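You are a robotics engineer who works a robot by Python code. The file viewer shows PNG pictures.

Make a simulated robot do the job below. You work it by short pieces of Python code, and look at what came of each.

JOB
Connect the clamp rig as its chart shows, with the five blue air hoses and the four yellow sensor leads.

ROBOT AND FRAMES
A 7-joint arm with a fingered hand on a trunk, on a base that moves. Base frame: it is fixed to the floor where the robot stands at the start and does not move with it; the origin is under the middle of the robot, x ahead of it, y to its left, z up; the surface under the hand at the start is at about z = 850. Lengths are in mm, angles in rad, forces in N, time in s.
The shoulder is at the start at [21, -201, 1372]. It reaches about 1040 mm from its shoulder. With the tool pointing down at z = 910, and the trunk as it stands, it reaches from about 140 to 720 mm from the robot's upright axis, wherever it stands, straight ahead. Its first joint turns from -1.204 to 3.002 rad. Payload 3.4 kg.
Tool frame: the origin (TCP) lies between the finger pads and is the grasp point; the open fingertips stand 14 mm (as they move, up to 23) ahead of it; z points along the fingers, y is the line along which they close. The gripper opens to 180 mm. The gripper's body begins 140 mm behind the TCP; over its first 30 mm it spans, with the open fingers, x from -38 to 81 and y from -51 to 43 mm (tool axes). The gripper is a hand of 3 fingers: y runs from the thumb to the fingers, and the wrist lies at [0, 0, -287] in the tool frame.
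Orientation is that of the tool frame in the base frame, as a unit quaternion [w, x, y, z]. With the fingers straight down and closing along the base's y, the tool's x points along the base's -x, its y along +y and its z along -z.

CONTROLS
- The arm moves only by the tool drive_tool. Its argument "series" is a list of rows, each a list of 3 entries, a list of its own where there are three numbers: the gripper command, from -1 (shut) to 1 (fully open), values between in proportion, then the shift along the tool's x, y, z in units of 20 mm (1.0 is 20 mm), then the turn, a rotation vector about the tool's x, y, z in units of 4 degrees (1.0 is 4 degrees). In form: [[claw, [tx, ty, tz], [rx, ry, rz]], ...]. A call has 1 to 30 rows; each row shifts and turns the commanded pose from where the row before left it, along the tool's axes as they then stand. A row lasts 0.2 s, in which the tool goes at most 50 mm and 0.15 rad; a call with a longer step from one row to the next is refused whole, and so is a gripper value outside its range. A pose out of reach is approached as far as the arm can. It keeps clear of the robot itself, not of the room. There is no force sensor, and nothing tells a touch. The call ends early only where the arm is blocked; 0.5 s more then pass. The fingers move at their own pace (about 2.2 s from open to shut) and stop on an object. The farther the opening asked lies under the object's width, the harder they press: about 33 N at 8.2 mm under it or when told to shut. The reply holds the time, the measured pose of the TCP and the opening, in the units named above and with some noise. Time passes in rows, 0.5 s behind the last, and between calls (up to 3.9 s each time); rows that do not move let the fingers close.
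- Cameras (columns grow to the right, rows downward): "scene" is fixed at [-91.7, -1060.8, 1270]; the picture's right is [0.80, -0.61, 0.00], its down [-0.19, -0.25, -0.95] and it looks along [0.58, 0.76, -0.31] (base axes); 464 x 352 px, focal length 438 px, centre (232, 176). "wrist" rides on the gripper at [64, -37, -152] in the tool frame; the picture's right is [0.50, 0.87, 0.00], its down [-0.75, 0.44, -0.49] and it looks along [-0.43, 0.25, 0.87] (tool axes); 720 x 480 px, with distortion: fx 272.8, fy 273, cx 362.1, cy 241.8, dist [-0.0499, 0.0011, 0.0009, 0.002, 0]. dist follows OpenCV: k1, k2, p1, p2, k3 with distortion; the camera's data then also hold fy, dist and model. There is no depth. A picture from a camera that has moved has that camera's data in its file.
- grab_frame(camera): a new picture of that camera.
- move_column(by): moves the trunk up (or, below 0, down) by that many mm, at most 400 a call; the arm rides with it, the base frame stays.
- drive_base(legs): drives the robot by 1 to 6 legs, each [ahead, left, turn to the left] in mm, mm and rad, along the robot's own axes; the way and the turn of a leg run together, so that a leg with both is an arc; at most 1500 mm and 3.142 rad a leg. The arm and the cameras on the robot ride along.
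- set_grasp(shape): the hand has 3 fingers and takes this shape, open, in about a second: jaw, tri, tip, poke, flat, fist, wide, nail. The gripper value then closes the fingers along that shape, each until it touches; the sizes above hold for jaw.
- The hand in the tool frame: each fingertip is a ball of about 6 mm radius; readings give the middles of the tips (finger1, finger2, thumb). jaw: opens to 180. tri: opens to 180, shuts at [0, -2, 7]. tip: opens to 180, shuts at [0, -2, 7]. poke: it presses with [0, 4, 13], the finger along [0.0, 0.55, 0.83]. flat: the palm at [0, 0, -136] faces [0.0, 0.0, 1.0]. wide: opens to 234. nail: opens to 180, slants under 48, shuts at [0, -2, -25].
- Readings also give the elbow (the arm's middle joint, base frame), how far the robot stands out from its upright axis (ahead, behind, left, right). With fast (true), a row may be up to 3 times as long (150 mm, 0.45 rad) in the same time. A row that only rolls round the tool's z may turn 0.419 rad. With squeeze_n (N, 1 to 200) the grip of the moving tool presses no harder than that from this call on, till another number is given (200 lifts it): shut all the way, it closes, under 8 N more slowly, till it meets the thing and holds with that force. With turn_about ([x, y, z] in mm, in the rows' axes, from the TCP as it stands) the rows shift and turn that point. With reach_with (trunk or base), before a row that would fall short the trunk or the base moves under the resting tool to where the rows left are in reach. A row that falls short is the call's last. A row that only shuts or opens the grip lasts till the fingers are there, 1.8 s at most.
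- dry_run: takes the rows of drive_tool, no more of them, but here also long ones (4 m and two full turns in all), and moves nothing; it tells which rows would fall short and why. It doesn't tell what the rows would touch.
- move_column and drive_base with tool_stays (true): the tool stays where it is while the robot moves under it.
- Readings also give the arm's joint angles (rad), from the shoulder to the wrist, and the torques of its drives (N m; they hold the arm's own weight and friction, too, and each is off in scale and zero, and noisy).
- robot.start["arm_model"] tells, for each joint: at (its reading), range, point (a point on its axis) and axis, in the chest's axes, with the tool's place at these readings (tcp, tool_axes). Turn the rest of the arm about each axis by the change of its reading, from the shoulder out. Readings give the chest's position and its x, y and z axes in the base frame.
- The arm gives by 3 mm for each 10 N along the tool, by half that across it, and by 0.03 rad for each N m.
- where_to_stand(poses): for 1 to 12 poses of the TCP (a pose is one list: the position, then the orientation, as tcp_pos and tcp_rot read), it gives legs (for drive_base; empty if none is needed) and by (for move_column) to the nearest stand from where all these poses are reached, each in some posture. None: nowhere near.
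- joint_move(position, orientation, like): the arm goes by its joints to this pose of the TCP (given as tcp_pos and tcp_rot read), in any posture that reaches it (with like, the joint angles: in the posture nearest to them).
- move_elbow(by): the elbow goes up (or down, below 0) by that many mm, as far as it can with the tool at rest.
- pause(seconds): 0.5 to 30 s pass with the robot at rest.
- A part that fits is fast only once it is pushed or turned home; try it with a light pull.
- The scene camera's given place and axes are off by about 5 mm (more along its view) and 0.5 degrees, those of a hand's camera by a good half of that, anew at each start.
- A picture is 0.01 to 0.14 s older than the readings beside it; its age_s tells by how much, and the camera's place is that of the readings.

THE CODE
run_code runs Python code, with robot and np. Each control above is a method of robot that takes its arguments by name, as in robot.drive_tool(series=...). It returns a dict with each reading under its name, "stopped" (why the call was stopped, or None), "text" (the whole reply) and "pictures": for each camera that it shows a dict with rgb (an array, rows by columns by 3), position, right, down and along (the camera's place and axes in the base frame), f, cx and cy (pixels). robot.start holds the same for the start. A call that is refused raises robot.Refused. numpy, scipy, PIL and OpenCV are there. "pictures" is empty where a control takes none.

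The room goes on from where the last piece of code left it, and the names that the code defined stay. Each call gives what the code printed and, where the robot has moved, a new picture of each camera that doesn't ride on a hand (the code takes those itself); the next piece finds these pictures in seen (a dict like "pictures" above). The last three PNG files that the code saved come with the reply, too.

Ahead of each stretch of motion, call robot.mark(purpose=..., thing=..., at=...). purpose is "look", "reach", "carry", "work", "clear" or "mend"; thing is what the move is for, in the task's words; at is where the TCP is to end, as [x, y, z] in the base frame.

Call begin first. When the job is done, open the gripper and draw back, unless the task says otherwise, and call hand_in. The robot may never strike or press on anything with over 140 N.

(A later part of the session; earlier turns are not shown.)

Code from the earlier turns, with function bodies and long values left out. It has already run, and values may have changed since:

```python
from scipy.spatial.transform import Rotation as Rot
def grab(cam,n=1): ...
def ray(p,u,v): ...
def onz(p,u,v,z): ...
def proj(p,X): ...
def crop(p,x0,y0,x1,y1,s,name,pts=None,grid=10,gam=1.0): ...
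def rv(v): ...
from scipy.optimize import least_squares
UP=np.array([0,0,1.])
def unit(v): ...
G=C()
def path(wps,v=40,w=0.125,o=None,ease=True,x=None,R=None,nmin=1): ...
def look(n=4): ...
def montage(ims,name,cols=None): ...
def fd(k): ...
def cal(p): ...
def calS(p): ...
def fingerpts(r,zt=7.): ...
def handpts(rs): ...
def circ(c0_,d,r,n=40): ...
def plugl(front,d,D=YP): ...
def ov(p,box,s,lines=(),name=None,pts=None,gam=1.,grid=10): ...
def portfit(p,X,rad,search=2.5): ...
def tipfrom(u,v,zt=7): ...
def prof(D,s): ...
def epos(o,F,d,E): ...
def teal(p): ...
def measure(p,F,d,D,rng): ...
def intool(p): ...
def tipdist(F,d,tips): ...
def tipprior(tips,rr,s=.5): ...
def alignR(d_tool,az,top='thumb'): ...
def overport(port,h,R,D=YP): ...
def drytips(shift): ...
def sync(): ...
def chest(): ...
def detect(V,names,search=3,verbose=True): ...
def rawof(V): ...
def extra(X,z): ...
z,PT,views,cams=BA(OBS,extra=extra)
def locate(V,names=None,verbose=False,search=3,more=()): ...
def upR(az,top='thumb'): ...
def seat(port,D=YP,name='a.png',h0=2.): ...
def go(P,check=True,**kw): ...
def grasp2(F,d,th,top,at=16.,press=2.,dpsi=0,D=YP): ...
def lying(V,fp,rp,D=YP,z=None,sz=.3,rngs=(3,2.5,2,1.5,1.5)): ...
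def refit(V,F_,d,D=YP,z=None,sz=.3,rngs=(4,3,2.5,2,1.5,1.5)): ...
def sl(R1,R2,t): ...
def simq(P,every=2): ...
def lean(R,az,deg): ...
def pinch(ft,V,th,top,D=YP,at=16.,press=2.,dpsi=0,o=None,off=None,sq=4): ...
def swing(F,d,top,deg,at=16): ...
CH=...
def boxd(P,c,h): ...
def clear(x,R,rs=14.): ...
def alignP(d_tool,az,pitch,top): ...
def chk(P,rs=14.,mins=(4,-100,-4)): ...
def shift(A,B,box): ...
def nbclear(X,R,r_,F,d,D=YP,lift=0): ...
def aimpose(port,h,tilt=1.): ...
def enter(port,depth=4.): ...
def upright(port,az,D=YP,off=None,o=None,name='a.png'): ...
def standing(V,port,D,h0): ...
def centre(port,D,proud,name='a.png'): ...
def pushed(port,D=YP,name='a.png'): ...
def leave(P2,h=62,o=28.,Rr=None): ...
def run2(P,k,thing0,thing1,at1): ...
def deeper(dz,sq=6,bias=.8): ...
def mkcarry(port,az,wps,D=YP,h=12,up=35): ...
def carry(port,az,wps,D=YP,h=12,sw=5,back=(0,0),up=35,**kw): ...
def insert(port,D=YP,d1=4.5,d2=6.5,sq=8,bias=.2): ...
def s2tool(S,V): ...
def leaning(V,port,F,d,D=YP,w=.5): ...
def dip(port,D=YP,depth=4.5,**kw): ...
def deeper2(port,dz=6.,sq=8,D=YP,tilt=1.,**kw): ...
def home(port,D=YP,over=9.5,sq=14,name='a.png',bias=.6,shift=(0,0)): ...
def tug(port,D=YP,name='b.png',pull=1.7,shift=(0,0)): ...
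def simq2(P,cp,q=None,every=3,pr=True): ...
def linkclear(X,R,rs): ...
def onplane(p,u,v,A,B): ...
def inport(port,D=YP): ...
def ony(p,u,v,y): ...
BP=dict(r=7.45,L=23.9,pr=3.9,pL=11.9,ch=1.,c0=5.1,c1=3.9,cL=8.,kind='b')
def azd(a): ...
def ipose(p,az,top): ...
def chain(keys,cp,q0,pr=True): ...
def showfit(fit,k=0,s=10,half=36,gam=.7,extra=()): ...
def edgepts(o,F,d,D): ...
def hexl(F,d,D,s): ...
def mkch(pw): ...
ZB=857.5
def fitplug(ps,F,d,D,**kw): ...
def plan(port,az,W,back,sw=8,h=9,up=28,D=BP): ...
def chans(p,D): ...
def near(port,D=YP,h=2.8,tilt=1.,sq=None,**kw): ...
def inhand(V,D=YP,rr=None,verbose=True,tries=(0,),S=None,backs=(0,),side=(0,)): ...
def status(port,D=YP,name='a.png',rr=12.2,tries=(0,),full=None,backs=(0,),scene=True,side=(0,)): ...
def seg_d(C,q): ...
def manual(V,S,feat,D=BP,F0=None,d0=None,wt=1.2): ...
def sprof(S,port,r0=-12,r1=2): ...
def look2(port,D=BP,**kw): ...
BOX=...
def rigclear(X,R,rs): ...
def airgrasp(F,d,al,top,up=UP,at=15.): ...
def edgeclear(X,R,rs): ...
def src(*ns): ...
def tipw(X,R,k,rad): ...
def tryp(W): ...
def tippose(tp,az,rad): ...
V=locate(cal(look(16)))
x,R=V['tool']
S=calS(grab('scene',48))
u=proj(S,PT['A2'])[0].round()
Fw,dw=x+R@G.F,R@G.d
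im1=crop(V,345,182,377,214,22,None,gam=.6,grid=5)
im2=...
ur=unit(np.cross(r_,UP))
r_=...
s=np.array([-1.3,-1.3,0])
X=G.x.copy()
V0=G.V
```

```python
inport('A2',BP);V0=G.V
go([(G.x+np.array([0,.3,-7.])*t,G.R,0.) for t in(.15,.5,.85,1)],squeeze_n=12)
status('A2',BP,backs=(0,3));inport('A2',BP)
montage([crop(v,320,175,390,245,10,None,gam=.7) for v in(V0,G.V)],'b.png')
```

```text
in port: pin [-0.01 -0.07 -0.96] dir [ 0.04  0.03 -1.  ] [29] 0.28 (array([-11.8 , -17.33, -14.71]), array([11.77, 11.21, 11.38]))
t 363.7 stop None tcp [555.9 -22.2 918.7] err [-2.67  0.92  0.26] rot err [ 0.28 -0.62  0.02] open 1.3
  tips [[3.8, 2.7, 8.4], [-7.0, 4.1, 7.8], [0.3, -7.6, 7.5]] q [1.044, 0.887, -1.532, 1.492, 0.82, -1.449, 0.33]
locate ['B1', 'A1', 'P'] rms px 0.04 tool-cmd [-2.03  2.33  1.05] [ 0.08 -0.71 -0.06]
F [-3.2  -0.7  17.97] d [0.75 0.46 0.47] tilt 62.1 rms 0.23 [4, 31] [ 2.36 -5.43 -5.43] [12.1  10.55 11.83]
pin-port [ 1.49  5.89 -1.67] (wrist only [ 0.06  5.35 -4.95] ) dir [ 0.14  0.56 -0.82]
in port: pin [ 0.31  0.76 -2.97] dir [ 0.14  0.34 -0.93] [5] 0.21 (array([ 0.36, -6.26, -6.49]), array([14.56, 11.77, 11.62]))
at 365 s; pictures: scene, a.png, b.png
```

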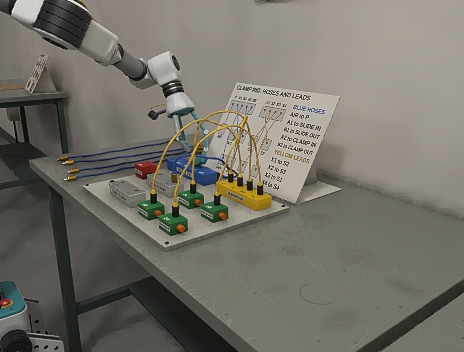

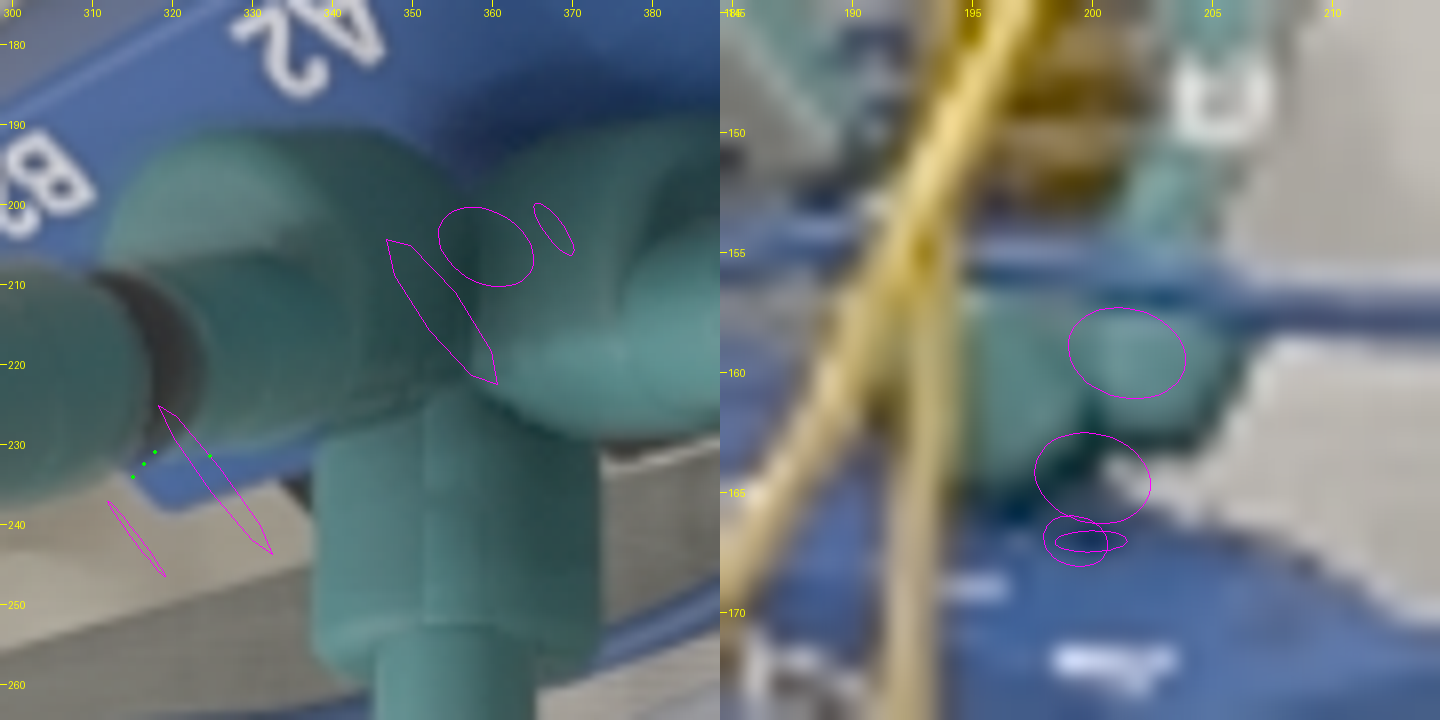

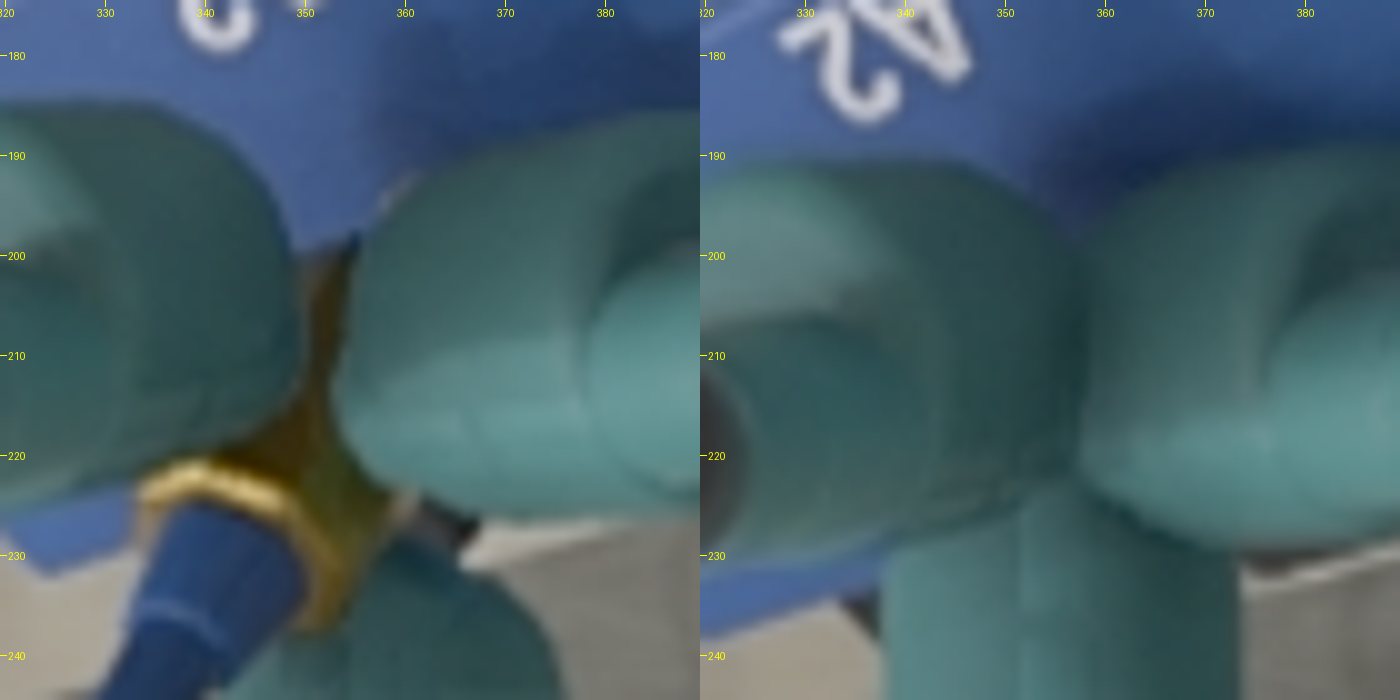

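```python
V=locate(cal(look(6)));crop(V,0,0,720,480,2,'a.png',grid=50)
S=calS(grab('scene',24));crop(S,130,90,300,220,8,'b.png',grid=10)
```

```text
locate ['B1', 'A1', 'P'] rms px 0.04 tool-cmd [-2.01  2.35  1.1 ] [ 0.08 -0.71 -0.05]
at 365 s; pictures: a.png, b.png
```

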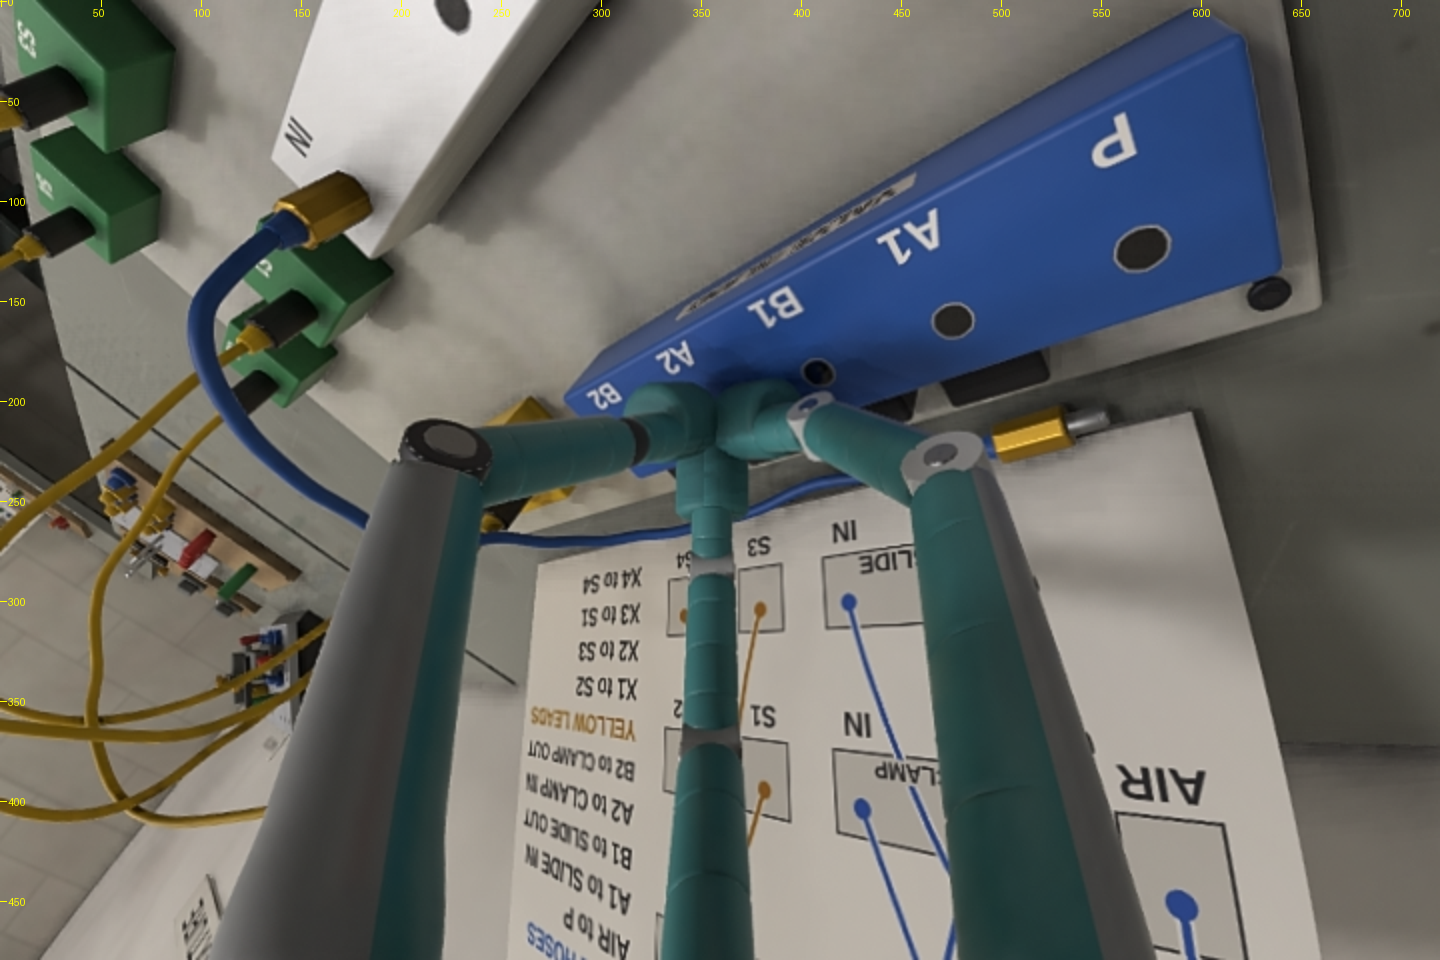

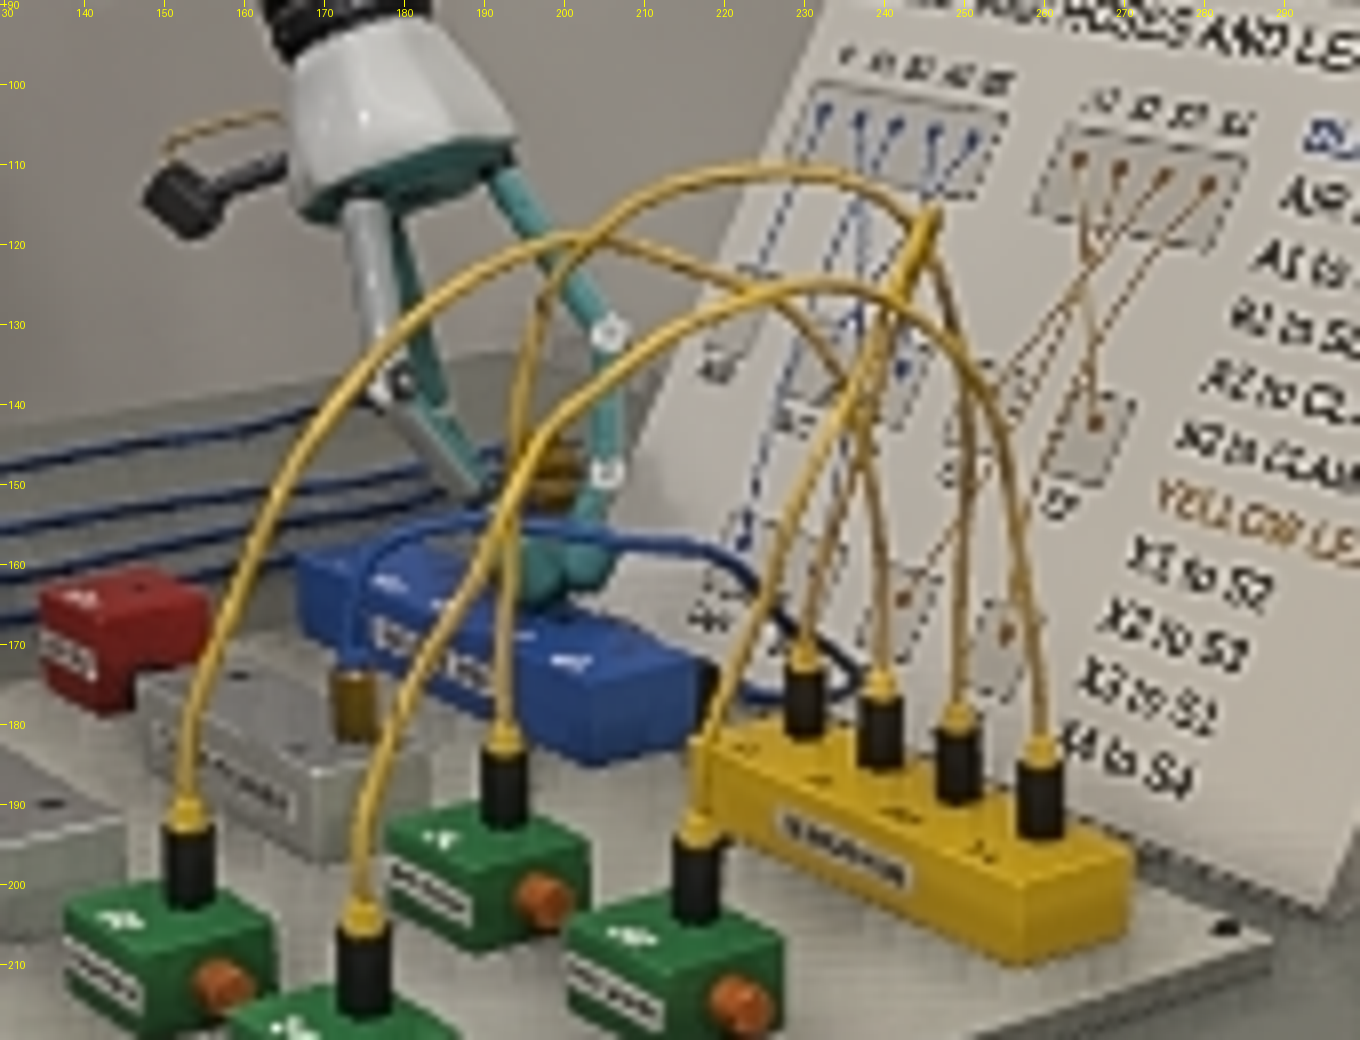

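```python
V=locate(cal(look(12)))
ftg=lying(V,(532,213),(497,221),BP,ZB,sz=4.)
montage([showfit(ftg,s=7,half=50),crop(V,400,150,680,280,3,None,grid=20,gam=.7)],'a.png')
print('plate edge',[onz(V,*u,863).round(1) for u in[(660,153),(520,194),(440,216),(320,249)]])
print('chart foot',[onz(V,*u,858.5).round(1) for u in[(597,205),(450,241),(380,257),(269,282)]])
print('knob',[onz(V,*u,885).round(1) for u in[(523,177),(525,191),(487,202),(470,193)]])
# hose: wrist pixels against the scene curve
def curve3(wp,sp):
    sp=np.array(sp,float);t=np.linspace(0,len(sp)-1,400);C=np.c_[np.interp(t,np.arange(len(sp)),sp[:,0]),np.interp(t,np.arange(len(sp)),sp[:,1])]
    for u in wp:
        r_=ray(V,*u);o=np.array(V['position']);L=np.arange(80,420,1.);Q=o+L[:,None]*r_;U=proj(S,Q);e=np.min(np.linalg.norm(U[:,None]-C[None],axis=2),1)
        k=[i for i in range(1,len(L)-1) if e[i]<e[i-1] and e[i]<=e[i+1] and e[i]<1.5 and Q[i,2]>848]
        print(u,[(Q[i].round().tolist(),round(e[i],1)) for i in k])
curve3([(125,127),(100,152),(102,185),(125,220),(155,246),(182,261),(245,269),(280,271),(320,267),(345,265),(380,254),(420,241)],[(173.5,170),(174,162),(177,157.5),(184,155),(192,154.2),(200,155.5),(208,157.5),(216,158.5),(222,161.5),(227,166),(233,171),(237,174),(234,176),(226,176.5),(220,176)])
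```

```text
locate ['B1', 'A1', 'P'] rms px 0.04 tool-cmd [-2.01  2.35  1.1 ] [ 0.08 -0.71 -0.05]
F [630.16  59.51 859.77] az 96.2 dz 0.05 sd [0.75 0.21 0.88 0.02 0.01] rms 0.18 [78]
plate edge [array([607. , 124.8, 863. ]), array([609.6,  56.2, 863. ]), array([610.3,  -1.3, 863. ]), array([ 611.7, -147.9,  863. ])]
chart foot [array([636.9,  94.5, 858.5]), array([642.4,  -7.8, 858.5]), array([645.3, -86.7, 858.5]), array([ 653.4, -321.2,  858.5])]
knob [array([582.9,  64.4, 885. ]), array([592.3,  63. , 885. ]), array([592.9,  41.8, 885. ]), array([583.1,  35.1, 885. ])]
(125, 127) [([436.0, -97.0, 938.0], np.float64(0.0))]
(100, 152) [([439.0, -102.0, 956.0], np.float64(0.1))]
(102, 185) [([451.0, -112.0, 967.0], np.float64(0.1))]
(125, 220) [([471.0, -125.0, 970.0], np.float64(0.1))]
(155, 246) [([494.0, -144.0, 966.0], np.float64(0.0)), ([497.0, -250.0, 938.0], np.float64(0.1))]
(182, 261) [([516.0, -156.0, 960.0], np.float64(0.1)), ([526.0, -246.0, 935.0], np.float64(0.1))]
(245, 269) [([550.0, -123.0, 945.0], np.float64(0.1)), ([563.0, -167.0, 928.0], np.float64(0.1)), ([564.0, -169.0, 927.0], np.float64(0.0)), ([565.0, -173.0, 926.0], np.float64(0.2))]
(280, 271) [([567.0, -102.0, 938.0], np.float64(0.0)), ([580.0, -134.0, 922.0], np.float64(0.1)), ([581.0, -135.0, 921.0], np.float64(0.0)), ([582.0, -138.0, 920.0], np.float64(0.1))]
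(320, 267) [([578.0, -69.0, 930.0], np.float64(0.1)), ([614.0, -132.0, 890.0], np.float64(0.1))]
(345, 265) [([585.0, -52.0, 925.0], np.float64(0.1)), ([627.0, -112.0, 880.0], np.float64(0.0))]
(380, 254) [([585.0, -21.0, 921.0], np.float64(0.1)), ([635.0, -77.0, 866.0], np.float64(0.1))]
(420, 241) [([583.0, 9.0, 919.0], np.float64(0.0)), ([639.0, -36.0, 854.0], np.float64(0.1))]
at 365 s; pictures: a.png
```

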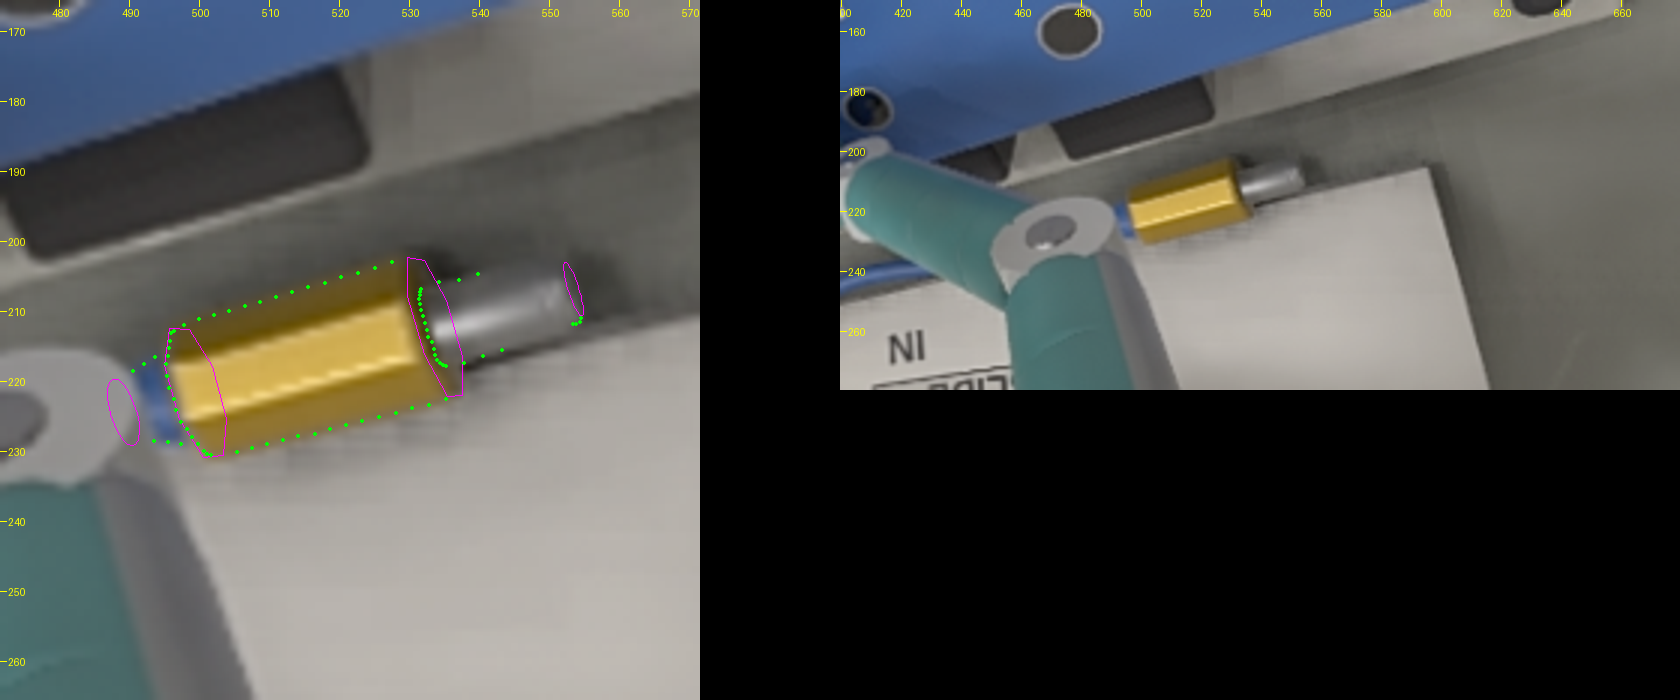

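```python
for r_ in(6.5,10,15,20):print(r_,fingerpts(r_).round(1).tolist())
print(BOX)
montage([crop(V,220,200,440,300,6,None,grid=10,gam=.8)],'a.png')
S=calS(grab('scene',48));crop(S,190,145,250,190,22,'b.png',grid=5,gam=.8)
```

```text
6.5 [[32.0, -139.0], [51.6, -68.7], [33.8, -20.1], [6.5, 7.0]]
10 [[32.0, -139.0], [53.8, -69.3], [37.0, -20.5], [10.0, 7.0]]
15 [[32.0, -139.0], [56.8, -70.3], [41.4, -21.0], [15.0, 7.0]]
20 [[32.0, -139.0], [59.6, -71.4], [45.8, -21.6], [20.0, 7.0]]
[(array([429.5, -59.5, 880. ]), array([24.5, 60.5, 17. ])), (array([559,  10, 880]), array([ 31, 102,  17])), (array([319.5, -61. , 880. ]), array([24.5, 60.5, 17. ])), (array([ 440, -115,  857]), array([185, 235,   6]))]
at 365 s; pictures: a.png, b.png
```

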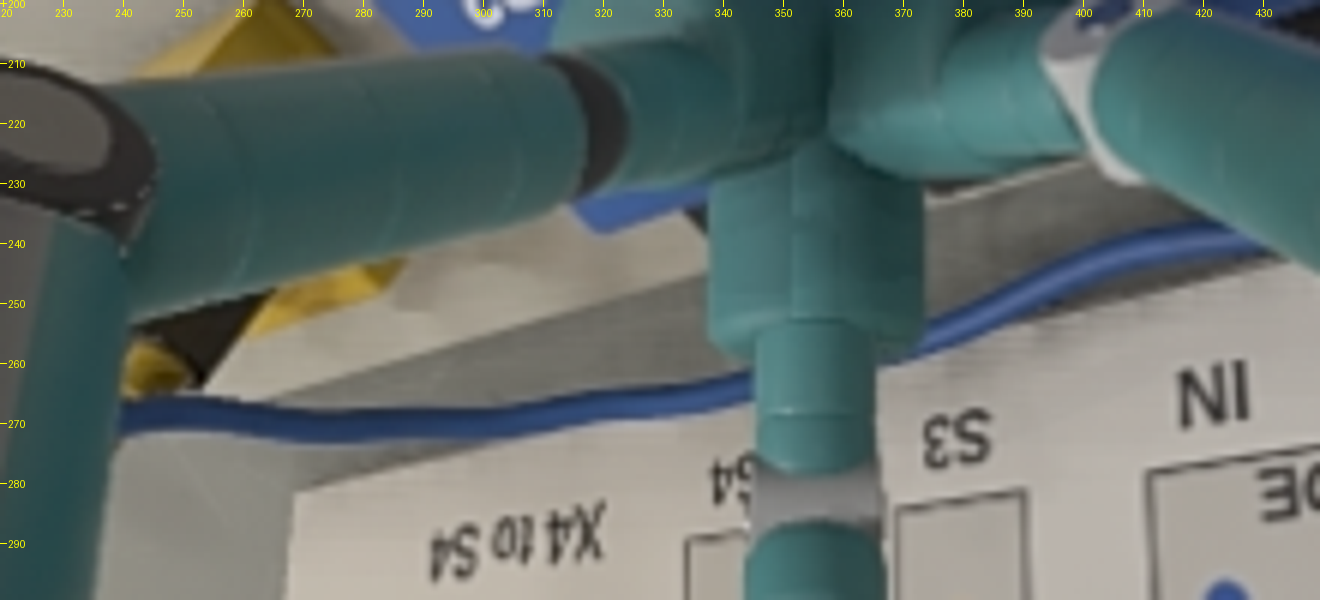

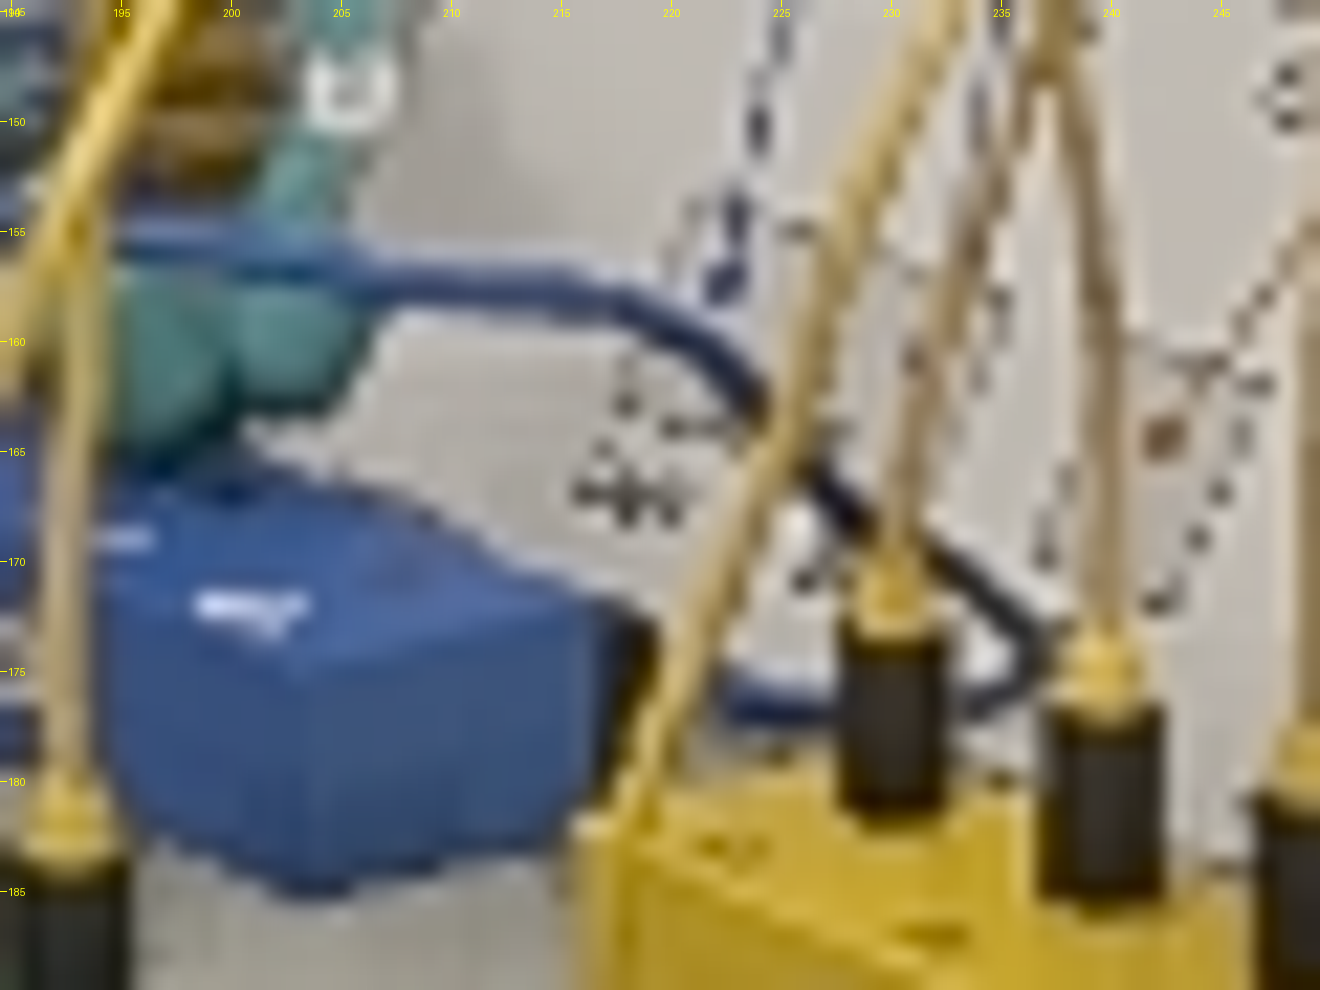

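```python
from scipy.interpolate import CubicSpline
def polyd(C,U):
    a,b=C[:-1],C[1:];e=b-a;t=np.clip(((U[:,None]-a)*e).sum(2)/((e*e).sum(1)+1e-9),0,1);return np.linalg.norm(U[:,None]-(a+t[...,None]*e),axis=2).min(1)
def fithose(K0,obs,sm=.25,fix=(0,-1)):
    K0=np.array(K0,float);s=np.r_[0,np.cumsum(np.linalg.norm(np.diff(K0,axis=0),axis=1))];t=np.linspace(0,s[-1],160)
    def f(z):
        K=z.reshape(-1,3);c=CubicSpline(s,K);Q=c(t);r=[(K-K0).ravel()/12]
        for i in fix:r.append((K[i]-K0[i])/.7)
        for p,U,sg in obs:r.append(polyd(proj(p,Q),np.array(U,float))/sg)
        r.append((c(s[1:]-1,3)*2500*sm).ravel());r.append((np.linalg.norm(c(t[::6],1),axis=1)-1)*5)
        return np.concatenate(r)
    z=least_squares(f,K0.ravel()).x;c=CubicSpline(s,z.reshape(-1,3))
    for p,U,sg in obs:print('res',polyd(proj(p,c(t)),np.array(U,float)).round(1))
    return c,s[-1]
OW=[(125,127),(100,152),(102,185),(125,220),(155,246),(182,261),(242,269),(255,268.3),(275,270.6),(295,269.7),(315,267.5),(335,265.6),(344,263.8),(375,255.3),(388,249),(400,243.5),(412,240),(425,239)]
OS=[(173.5,168),(174,162),(177,157.5),(184,155),(196,155.2),(203,156.2),(208,157.5),(215,158),(219,159.2),(222,161.2),(224,163.3),(227.5,167.3),(233,171.1),(236,173.7),(236.3,175),(234,176.4),(226,177),(223.5,176.6)]
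K0=[(434.7,-98.9,928.6),(439,-102,956),(471,-125,970),(516,-156,960),(563,-165,928),(595,-148,903),(618,-127,885),(635,-77,866),(636,-30,856),(633.5,27,857.5)]
hc,hl=fithose(K0,[(V,OW,.5),(S,OS,.25)])
for s_ in np.arange(150,hl,15):print(round(s_),hc(s_).round(1),unit(hc(s_,1)).round(2))
```

```text
res [0.8 0.5 0.6 0.3 0.5 0.8 0.5 0.4 1.5 0.3 0.7 0.2 0.3 1.1 0.3 0.8 1.  1. ]
res [0.3 0.  0.  0.3 0.1 0.2 0.7 0.3 0.5 0.3 0.1 0.3 0.2 0.1 0.1 0.1 0.  0.1]
150 [ 546.7 -161.2  945.5] [ 0.75  0.1  -0.65]
165 [ 554.3 -159.4  938.2] [ 0.69  0.2  -0.69]
180 [ 562.4 -157.3  930.3] [ 0.73  0.16 -0.66]
195 [ 572.7 -155.7  922. ] [ 0.79  0.1  -0.6 ]
210 [ 584.9 -153.4  913.1] [ 0.79  0.22 -0.57]
225 [ 597.9 -147.9  903.7] [ 0.72  0.44 -0.53]
240 [ 610.6 -137.3  893.9] [ 0.6   0.64 -0.49]
255 [ 621.4 -123.2  884.3] [ 0.48  0.75 -0.46]
270 [ 628.9 -108.5  876.1] [ 0.32  0.85 -0.43]
285 [632.6 -94.5 869.6] [ 0.15  0.91 -0.38]
300 [634.  -81.1 864.6] [ 0.04  0.95 -0.32]
315 [634.2 -68.3 860.7] [ 0.02  0.97 -0.26]
330 [634.7 -55.8 857.8] [ 0.06  0.98 -0.2 ]
345 [635.6 -43.4 855.7] [ 0.08  0.99 -0.14]
360 [636.5 -31.  854.3] [ 0.07  1.   -0.07]
375 [637.2 -18.4 853.8] [ 0.03  1.   -0.01]
390 [637.2  -5.3 854.1] [-0.02  1.    0.05]
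405 [636.4   8.4 855.1] [-0.1   0.99  0.1 ]
420 [634.4  22.9 856.9] [-0.18  0.97  0.14]
at 365 s; pictures: none, as the robot has not moved
```

```python
BOX2=BOX[:3]+[(np.array([588,-10,878.]),np.array([7,76,13.])),(np.array([562,-237,878.]),np.array([29,83,15.])),(np.array([437,-115,857.]),np.array([174,240,6.]))]
LEADX1=np.array([[561.4,-176.7,z] for z in(900,915,930,950,970,990)]+[[555,-182,1020],[540,-195,1060],[510,-222,1100]])
def allclear(X,R,rs,extra=()):
    H=handpts(rs);Pw=H[:,:3]@R.T+X;r=H[:,3]
    out=[clear(X,R,rs)[0]]+[(boxd(Pw,c,h)-r).min() for c,h in BOX2]+[(np.linalg.norm(Pw[:,None]-LEADX1[None],axis=2)-r[:,None]-6).min()]
    return np.array(out)
def hosepose(p,t,al,be,sgn=1):
    # al: roll about the hose, be: pitch along it
    dn=unit(-UP-t*(-UP@t));z=rv(t*np.radians(al))@dn;y=unit(np.cross(z,t))*sgn
    if y[0]<0:y=-y
    y=y*sgn;z=rv(y*np.radians(be)*sgn)@z;R=np.array([np.cross(y,z),y,z]).T;return p-R@[0,0,5.5],R
s0=252;hp,ht=hc(s0),unit(hc(s0,1))
for sg in(1,-1):
  for al in(-45,-35,-25,-15):
    for be in(-15,0,15):
        X,R=hosepose(hp,ht,al,be,sg);c=allclear(X,R,16);print(sg,al,be,'z',R[:,2].round(2),'f1az %.0f'%np.degrees(np.arctan2(*(R@fd('f1'))[1::-1])),c.round())
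```

```text
1 -45 -15 z [ 0.26 -0.84 -0.49] f1az 24 [  3.  94. -24. 196.  -6.  27.   3.  55.]
1 -45 0 z [ 0.4  -0.67 -0.63] f1az 35 [ 14.  82. -15. 180.   9.  27.   6.  47.]
1 -45 15 z [ 0.51 -0.46 -0.73] f1az 44 [ 19.  73.  -7. 171.  17.  25.   6.  30.]
1 -35 -15 z [ 0.12 -0.8  -0.58] f1az 21 [ -0. 101. -18. 211.  -3.  28.   8.  57.]
1 -35 0 z [ 0.26 -0.64 -0.73] f1az 31 [ 10.  91. -11. 201.   4.  27.   8.  49.]
1 -35 15 z [ 0.38 -0.43 -0.82] f1az 39 [ 18.  84.  -3. 192.  12.  25.   7.  32.]
1 -25 -15 z [-0.02 -0.75 -0.66] f1az 19 [ -4. 111. -12. 221.  -6.  28.  10.  57.]
1 -25 0 z [ 0.11 -0.58 -0.8 ] f1az 28 [  5. 103.  -7. 212.   2.  27.  10.  51.]
1 -25 15 z [ 0.24 -0.38 -0.9 ] f1az 35 [ 15.  96.  -0. 203.  10.  25.   9.  36.]
1 -15 -15 z [-0.17 -0.69 -0.71] f1az 18 [ -7. 124.  -9. 233.  -2.  27.  12.  57.]
1 -15 0 z [-0.04 -0.51 -0.86] f1az 25 [  1. 118.  -4. 224.   4.  26.  12.  52.]
1 -15 15 z [ 0.09 -0.31 -0.95] f1az 30 [ 10. 111.   2. 216.  10.  25.  12.  41.]
-1 -45 -15 z [ 0.26 -0.84 -0.49] f1az -156 [ 19.  94.  -0. 196.  -2.  18.  -1.  44.]
-1 -45 0 z [ 0.4  -0.67 -0.63] f1az -145 [ 22.  89.  -7. 180.  -8.  13.   3.  34.]
-1 -45 15 z [ 0.51 -0.46 -0.73] f1az -136 [ 23.  86.  -8. 171.  -8.   6.   9.  23.]
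-1 -35 -15 z [ 0.12 -0.8  -0.58] f1az -159 [ 19. 108.  13. 213.   9.  19.   3.  46.]
-1 -35 0 z [ 0.26 -0.64 -0.73] f1az -149 [ 21. 102.   4. 205.   3.  14.   8.  35.]
-1 -35 15 z [ 0.38 -0.43 -0.82] f1az -141 [ 21.  96.   2. 199.   1.   8.  10.  25.]
-1 -25 -15 z [-0.02 -0.75 -0.66] f1az -161 [ 14. 122.  22. 226.  17.  20.   7.  48.]
-1 -25 0 z [ 0.11 -0.58 -0.8 ] f1az -152 [ 19. 115.  15. 217.  12.  16.   9.  37.]
-1 -25 15 z [ 0.24 -0.38 -0.9 ] f1az -145 [ 20. 107.  11. 209.   8.  10.  11.  27.]
-1 -15 -15 z [-0.17 -0.69 -0.71] f1az -162 [  7. 129.  23. 238.  19.  21.   7.  50.]
-1 -15 0 z [-0.04 -0.51 -0.86] f1az -155 [ 13. 124.  21. 230.  17.  17.  10.  39.]
-1 -15 15 z [ 0.09 -0.31 -0.95] f1az -150 [ 17. 118.  18. 220.  14.  12.  12.  29.]
at 365 s; pictures: none, as the robot has not moved
```

```python
res=[]
for s0 in(232,240,248):
  hp,ht=hc(s0),unit(hc(s0,1))
  for al in(-25,-15,-5):
    for be in(10,20,30):
      for sp in(-15,0,15):
        X,R=hosepose(hp,ht,al,be,1);R=R@rv(np.array([0,0,np.radians(sp)]));c=allclear(X,R,16);res.append((c.min().round(),s0,al,be,sp,R[:,2].round(2),round(np.degrees(np.arctan2(*(R@fd('f1'))[1::-1]))),c.round()))
res.sort(key=lambda a:-a[0])
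for r_ in res[:22]:print(*r_)
```

```text
16.0 240 -15 10 -15 [-0.03 -0.4  -0.91] 34 [ 17. 110.  18. 215.  27.  16.  21.  43.]
16.0 240 -15 20 -15 [ 0.08 -0.27 -0.96] 37 [ 23. 105.  21. 208.  30.  16.  20.  37.]
16.0 240 -15 30 -15 [ 0.18 -0.13 -0.97] 40 [ 30.  99.  24. 200.  33.  16.  20.  25.]
16.0 240 -5 20 -15 [-0.05 -0.17 -0.98] 33 [ 19. 114.  24. 221.  32.  16.  22.  40.]
16.0 240 -5 30 -15 [ 0.06 -0.04 -1.  ] 34 [ 25. 109.  26. 212.  33.  16.  22.  33.]
16.0 248 -5 30 -15 [ 0.08 -0.02 -1.  ] 40 [ 20. 110.  20. 213.  28.  24.  16.  33.]
15.0 248 -15 20 -15 [ 0.12 -0.25 -0.96] 43 [ 19. 104.  16. 207.  25.  23.  15.  46.]
14.0 240 -25 10 -15 [ 0.11 -0.49 -0.86] 37 [ 20.  98.  15. 202.  27.  14.  19.  42.]
14.0 240 -25 20 -15 [ 0.21 -0.36 -0.91] 41 [ 28.  92.  19. 195.  31.  14.  18.  32.]
14.0 240 -25 30 -15 [ 0.3  -0.21 -0.93] 45 [ 31.  85.  23. 188.  34.  14.  17.  20.]
14.0 248 -15 30 -15 [ 0.21 -0.1  -0.97] 46 [ 23.  98.  19. 201.  28.  23.  14.  32.]
14.0 248 -5 20 -15 [-0.02 -0.16 -0.99] 39 [ 14. 115.  18. 221.  26.  25.  17.  51.]
13.0 240 -5 10 -15 [-0.16 -0.3  -0.94] 32 [ 13. 117.  22. 226.  30.  16.  21.  43.]
13.0 248 -25 20 -15 [ 0.26 -0.32 -0.91] 47 [ 22.  91.  15. 195.  25.  22.  13.  40.]
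13.0 248 -5 30 0 [ 0.08 -0.02 -1.  ] 25 [ 16. 116.  13. 220.  21.  18.  17.  29.]
12.0 240 -15 20 0 [ 0.08 -0.27 -0.96] 23 [ 20. 110.  12. 214.  21.  13.  19.  23.]
12.0 240 -15 30 0 [ 0.18 -0.13 -0.97] 25 [ 27. 105.  15. 207.  25.  13.  19.  12.]
12.0 240 -5 20 0 [-0.05 -0.17 -0.98] 18 [ 16. 120.  16. 228.  24.  12.  22.  29.]
12.0 248 -25 30 -15 [ 0.34 -0.16 -0.93] 51 [ 24.  85.  20. 190.  29.  21.  12.  27.]
12.0 248 -15 10 -15 [ 0.03 -0.39 -0.92] 40 [ 12. 110.  13. 214.  21.  23.  16.  52.]
11.0 232 -15 10 -15 [-0.1  -0.41 -0.91] 27 [ 21. 110.  23. 218.  33.  11.  24.  33.]
11.0 232 -15 20 -15 [ 0.02 -0.3  -0.95] 30 [ 28. 105.  25. 209.  35.  11.  26.  28.]
at 365 s; pictures: none, as the robot has not moved
```

```python
res=[]
for s0 in(232,240,248,256):
  hp,ht=hc(s0),unit(hc(s0,1))
  for al in(-25,-15,-5,5):
    for be in(10,20,30):
      for sp in(-6,0):
        X,R=hosepose(hp,ht,al,be,1);R=R@rv(np.array([0,0,np.radians(sp)]));X=X+R[:,1]*4.5;c=allclear(X,R,20.5);res.append((c.min().round(),s0,al,be,sp,R[:,2].round(2),round(np.degrees(np.arctan2(*(R@fd('f1'))[1::-1]))),c.round()))
res.sort(key=lambda a:-a[0])
for r_ in res[:14]:print(*r_)
```

```text
19.0 240 -15 30 -6 [ 0.18 -0.13 -0.97] 31 [ 23. 103.  19. 205.  28.  19.  19.  21.]
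17.0 240 -5 30 -6 [ 0.06 -0.04 -1.  ] 25 [ 17. 113.  22. 218.  30.  17.  22.  29.]
16.0 240 -15 20 -6 [ 0.08 -0.27 -0.96] 29 [ 16. 109.  16. 213.  25.  18.  20.  31.]
16.0 240 -15 30 0 [ 0.18 -0.13 -0.97] 25 [ 22. 106.  16. 208.  25.  16.  19.  16.]
15.0 240 -25 30 -6 [ 0.3  -0.21 -0.93] 37 [ 25.  90.  18. 193.  29.  17.  17.  15.]
14.0 240 -25 20 -6 [ 0.21 -0.36 -0.91] 33 [ 21.  96.  14. 200.  25.  17.  18.  25.]
14.0 240 -5 30 0 [ 0.06 -0.04 -1.  ] 19 [ 16. 116.  19. 222.  27.  14.  22.  24.]
14.0 248 -15 30 -6 [ 0.21 -0.1  -0.97] 37 [ 16. 103.  14. 206.  22.  26.  14.  29.]
13.0 232 -15 10 0 [-0.1  -0.41 -0.91] 13 [ 14. 116.  15. 225.  24.  13.  25.  25.]
13.0 232 -15 20 -6 [ 0.02 -0.3  -0.95] 21 [ 21. 110.  21. 216.  30.  13.  25.  22.]
13.0 240 -15 20 0 [ 0.08 -0.27 -0.96] 23 [ 15. 112.  13. 216.  22.  16.  19.  25.]
12.0 232 -15 10 -6 [-0.1  -0.41 -0.91] 18 [ 14. 113.  18. 222.  27.  12.  25.  30.]
12.0 240 5 30 -6 [-0.04  0.06 -1.  ] 20 [ 12. 121.  24. 229.  31.  14.  22.  34.]
12.0 248 -25 30 -6 [ 0.34 -0.16 -0.93] 43 [ 18.  89.  14. 194.  23.  24.  12.  22.]
at 365 s; pictures: none, as the robot has not moved
```

```python
hp,ht=hc(240),unit(hc(240,1))
Xp,Rp=hosepose(hp,ht,-15,20,1);Rp=Rp@rv(np.array([0,0,np.radians(-3)]));Xp=Xp+Rp[:,1]*4.5
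off=np.array([-2.2,2,1.]);Xh=Xp-Rp[:,2]*30-off
P=path([(G.x+[4,-8,24],sl(G.R,Rp,.15)),((G.x+Xh)/2+[3,-10,28],sl(G.R,Rp,.7)),(Xh,Rp)],v=26,w=.13,o=[12,30,30])
print(np.array([allclear(x+off,R_,6+o/2) for x,R_,o in P]).min(0).round())
V1,S1=V,S
if chk(P,21):
    robot.mark(purpose='mend',thing='first blue air hose: pinch it to feed its plug out of the gap',at=Xp.tolist())
    go(P,squeeze_n=6)
    V=locate(cal(look(8)));im=ov(V,(0,0,720,480),2,[hc(np.linspace(0,hl,100))],'a.png',grid=50)
```

```text
[ 31.  83.  17. 181.  31.  34.  48.  29.]
rows 10 min clearance chart/rig/table [29.11 10.66 57.16] [9 0 0]
every row is in reach
t 367.4 stop None tcp [ 613.1 -131.1  929.1] err [-0.61  0.91  1.2 ] rot err [ 0.38 -0.75 -0.15] open 29.3
  tips [[18.2, 10.5, 7.3], [-18.8, 10.5, 6.6], [0.5, -22.0, 7.5]] q [1.044, 0.838, -1.271, 1.002, 1.03, -1.262, 0.836]
locate ['B2', 'A2'] rms px 0.05 tool-cmd [-1.15  2.38  2.42] [ 0.4  -0.71 -0.36]
at 367 s; pictures: scene, a.png
```

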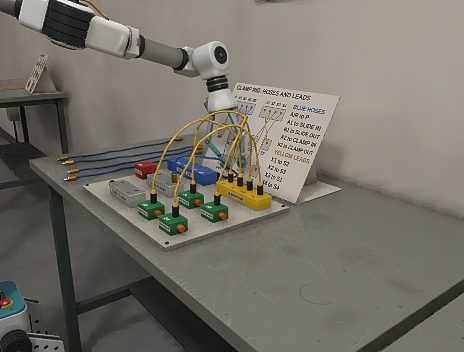

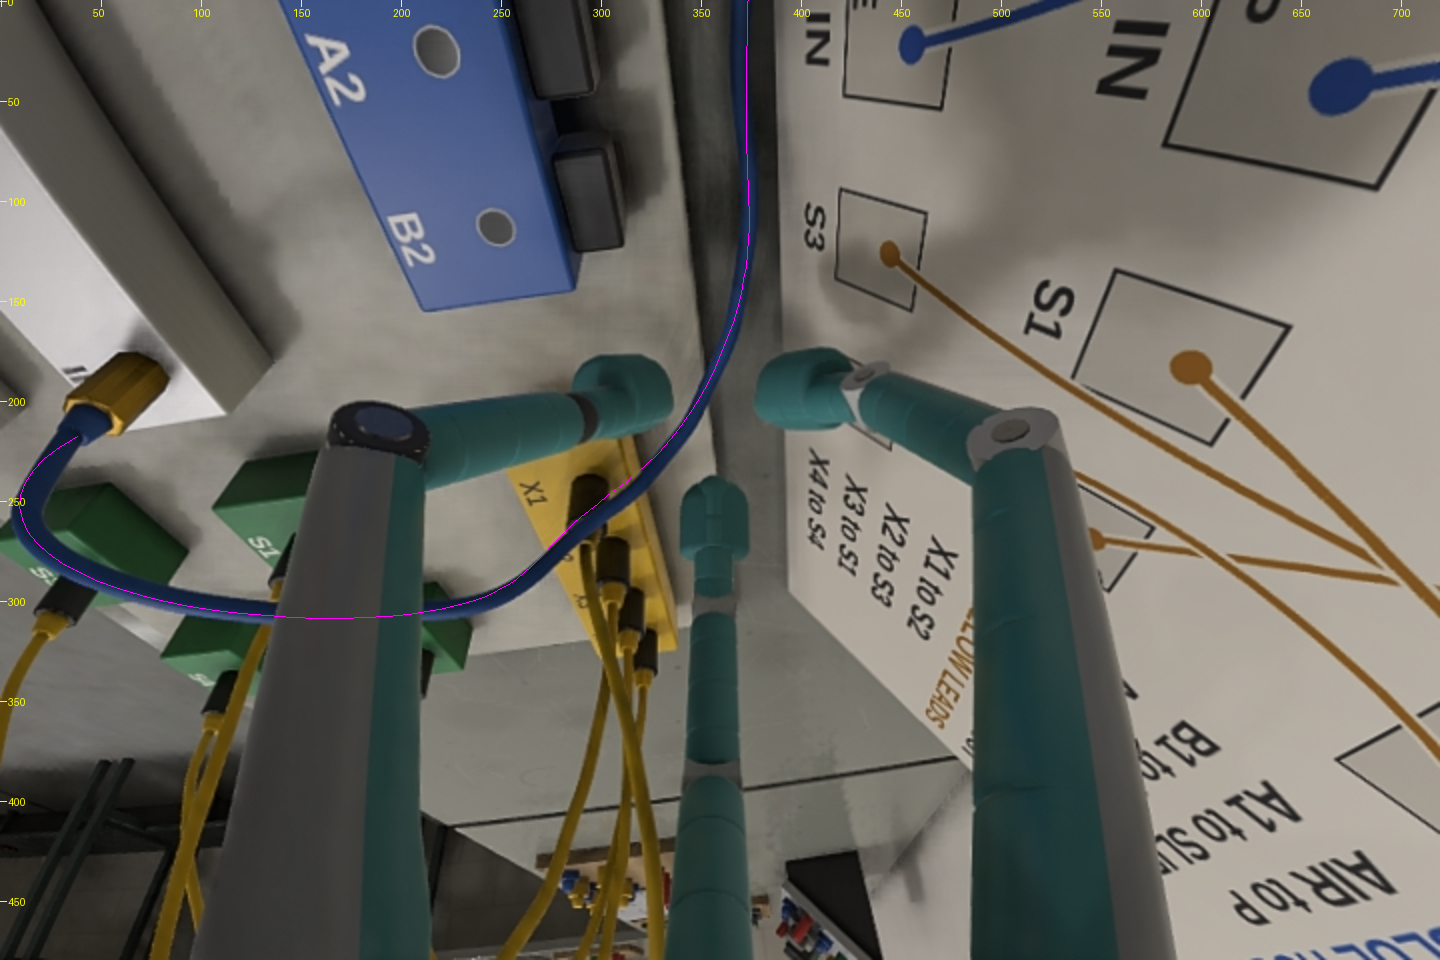

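```python
OW2=[(371,20),(371,70),(374,100),(371,140),(362,170),(352,195),(340,217),(325,237),(305,256),(285,270),(262,290),(240,302),(220,306)]
hc,hl=fithose(hc(np.linspace(0,hl,12)),[(V1,OW,.5),(S1,OS,.25),(V,OW2,.7)],sm=.15)
ss=np.linspace(0,hl,400);s0=ss[np.argmin(np.linalg.norm(hc(ss)-hp,axis=1))];print(s0,hc(s0),unit(hc(s0,1)),hp,ht)
for y in(170,185,200,210):
  for az in(80,95):
    Xg,Rg=grasp2(np.array([620,y,ZB]),azd(az),43,'f1',18.5,1.5,0,BP);print(y,az,allclear(Xg,Rg,21).round())
```

```text
res [0.7 0.2 0.1 0.3 0.7 0.6 0.4 0.1 0.8 0.2 0.5 0.5 0.2 0.2 0.2 0.1 0.1 0.1]
res [0.5 0.  0.1 0.  0.1 0.1 0.2 0.3 0.1 0.1 0.2 0.4 0.4 0.3 0.  0.2 0.1 0. ]
res [0.1 0.4 0.1 0.  0.2 0.3 0.2 0.1 0.8 0.5 0.2 0.4 0.1]
259.07845718788127 [ 611.32 -137.6   892.91] [ 0.54  0.69 -0.48] [ 610.57 -137.3   893.88] [ 0.6   0.64 -0.49]
170 80 [ -7. 117. -19. 214.  22. 142.  -6.  82.]
170 95 [ -8. 135. -18. 233.  -0. 146.  -9. 102.]
185 80 [ -6. 121. -13. 219.  29. 152.   2.  96.]
185 95 [ -8. 143. -18. 237.  12. 157.  -4. 114.]
200 80 [ -1. 127.  -5. 224.  39. 162.  11. 110.]
200 95 [ -6. 152. -13. 241.  24. 166.   4. 127.]
210 80 [  7. 131.   3. 226.  45. 170.  17. 120.]
210 95 [  0. 158.  -8. 245.  33. 173.   9. 135.]
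at 367 s; pictures: none, as the robot has not moved
```

```python
CH['bl']=np.array([638.,92.,858.5])
for th in(43,49):
  for az in(40,55,70,85,95):
    print('th',th,'az',az)
    for y in(190,205,220):
        print('   ',y,[int(round(allclear(*grasp2(np.array([x,y,ZB]),azd(az),th,'f1',19,1.5,0,BP),19.5)[[0,1,2,4,6]].min())) for x in(560,580,600,620,640,660,680,700,720)])
```

```text
th 43 az 40
    190 [-13, -18, -18, -12, 0, 14, 1, -7, -8]
    205 [-7, -12, -12, -12, 1, 16, 11, 5, 2]
    220 [3, 1, 1, 0, 4, 17, 24, 20, 17]
th 43 az 55
    190 [-21, -21, -8, 6, 10, -5, -8, -7, -7]
    205 [-14, -14, -8, 6, 17, 2, -4, -6, -7]
    220 [-6, -6, -7, 6, 22, 16, 10, 5, -1]
th 43 az 70
    190 [-18, -6, -1, -3, -7, -6, -8, -8, -20]
    205 [-14, -3, 9, 8, 0, -6, -7, -8, -20]
    220 [-7, -3, 14, 20, 13, 5, -3, -8, -21]
th 43 az 85
    190 [-2, -6, -13, -14, -14, -7, -18, -35, -52]
    205 [4, -3, -5, -5, -6, -7, -18, -35, -52]
    220 [5, 7, 6, 6, 3, -7, -18, -36, -53]
th 43 az 95
    190 [-2, -16, -16, -16, -8, -22, -40, -57, -57]
    205 [-1, -11, -11, -11, -8, -23, -40, -57, -57]
    220 [1, 0, -1, -1, -6, -23, -40, -58, -58]
th 49 az 40
    190 [-14, -14, -14, -7, 8, 16, 4, -6, -8]
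    205 [-7, -7, -7, -7, 9, 25, 14, 8, 6]
    220 [5, 5, 5, 4, 12, 27, 26, 23, 21]
th 49 az 55
    190 [-16, -16, -4, 11, 12, -2, -6, -8, -6]
    205 [-9, -9, -3, 12, 20, 6, 0, -4, -7]
    220 [0, -1, 0, 14, 29, 19, 15, 10, 6]
th 49 az 70
    190 [-14, -3, 6, 5, -5, -8, -7, -7, -18]
    205 [-9, 3, 12, 16, 4, -2, -7, -6, -18]
    220 [0, 4, 20, 26, 18, 11, 4, -3, -19]
th 49 az 85
    190 [2, -5, -7, -7, -7, -6, -13, -30, -47]
    205 [8, 4, 3, 3, -1, -7, -13, -30, -47]
    220 [12, 16, 15, 15, 12, 2, -13, -31, -48]
th 49 az 95
    190 [-1, -12, -12, -12, -7, -15, -33, -50, -58]
    205 [2, -4, -5, -5, -5, -16, -33, -50, -57]
    220 [10, 8, 8, 7, 1, -16, -33, -51, -57]
at 367 s; pictures: none, as the robot has not moved
```

```python
hp,ht=hc(s0),unit(hc(s0,1));off=V['tool'][0]-G.x
Xp,Rp=hosepose(hp,ht,-15,20,1);Xp=Xp+Rp[:,1]*4.5-Rp[:,2]*.5
print(allclear(Xp,Rp,21).round(),np.degrees(Rot.from_matrix(Rp@G.R.T).magnitude()))
X=Xp-off;Xc=X-Rp[:,1]*3.5
P=path([(X,Rp)],v=11,o=30.)+[(X,Rp,30.),(Xc,Rp,16.),(Xc,Rp,0.)]
go(P,squeeze_n=6)
V=locate(cal(look(6)));im=ov(V,(260,130,460,290),6,[hc(np.linspace(0,hl,100))],'a.png',grid=20)
```

```text
[ 16. 108.  15. 212.  24.  19.  19.  28.] 2.4440553434239187
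t 370.6 stop None tcp [ 611.8 -138.4  898.8] err [-0.87  0.52  2.32] rot err [ 0.17 -0.68 -0.44] open 14.0
  tips [[5.8, 4.3, 5.3], [-6.9, 4.8, 5.1], [-0.6, -11.1, 6.5]] q [0.997, 0.799, -1.269, 0.904, 1.03, -1.157, 0.771]
locate ['B2'] rms px 0.02 tool-cmd [-0.95  1.32  1.19] [ 0.1  -0.62 -0.46]
at 371 s; pictures: scene, a.png
```

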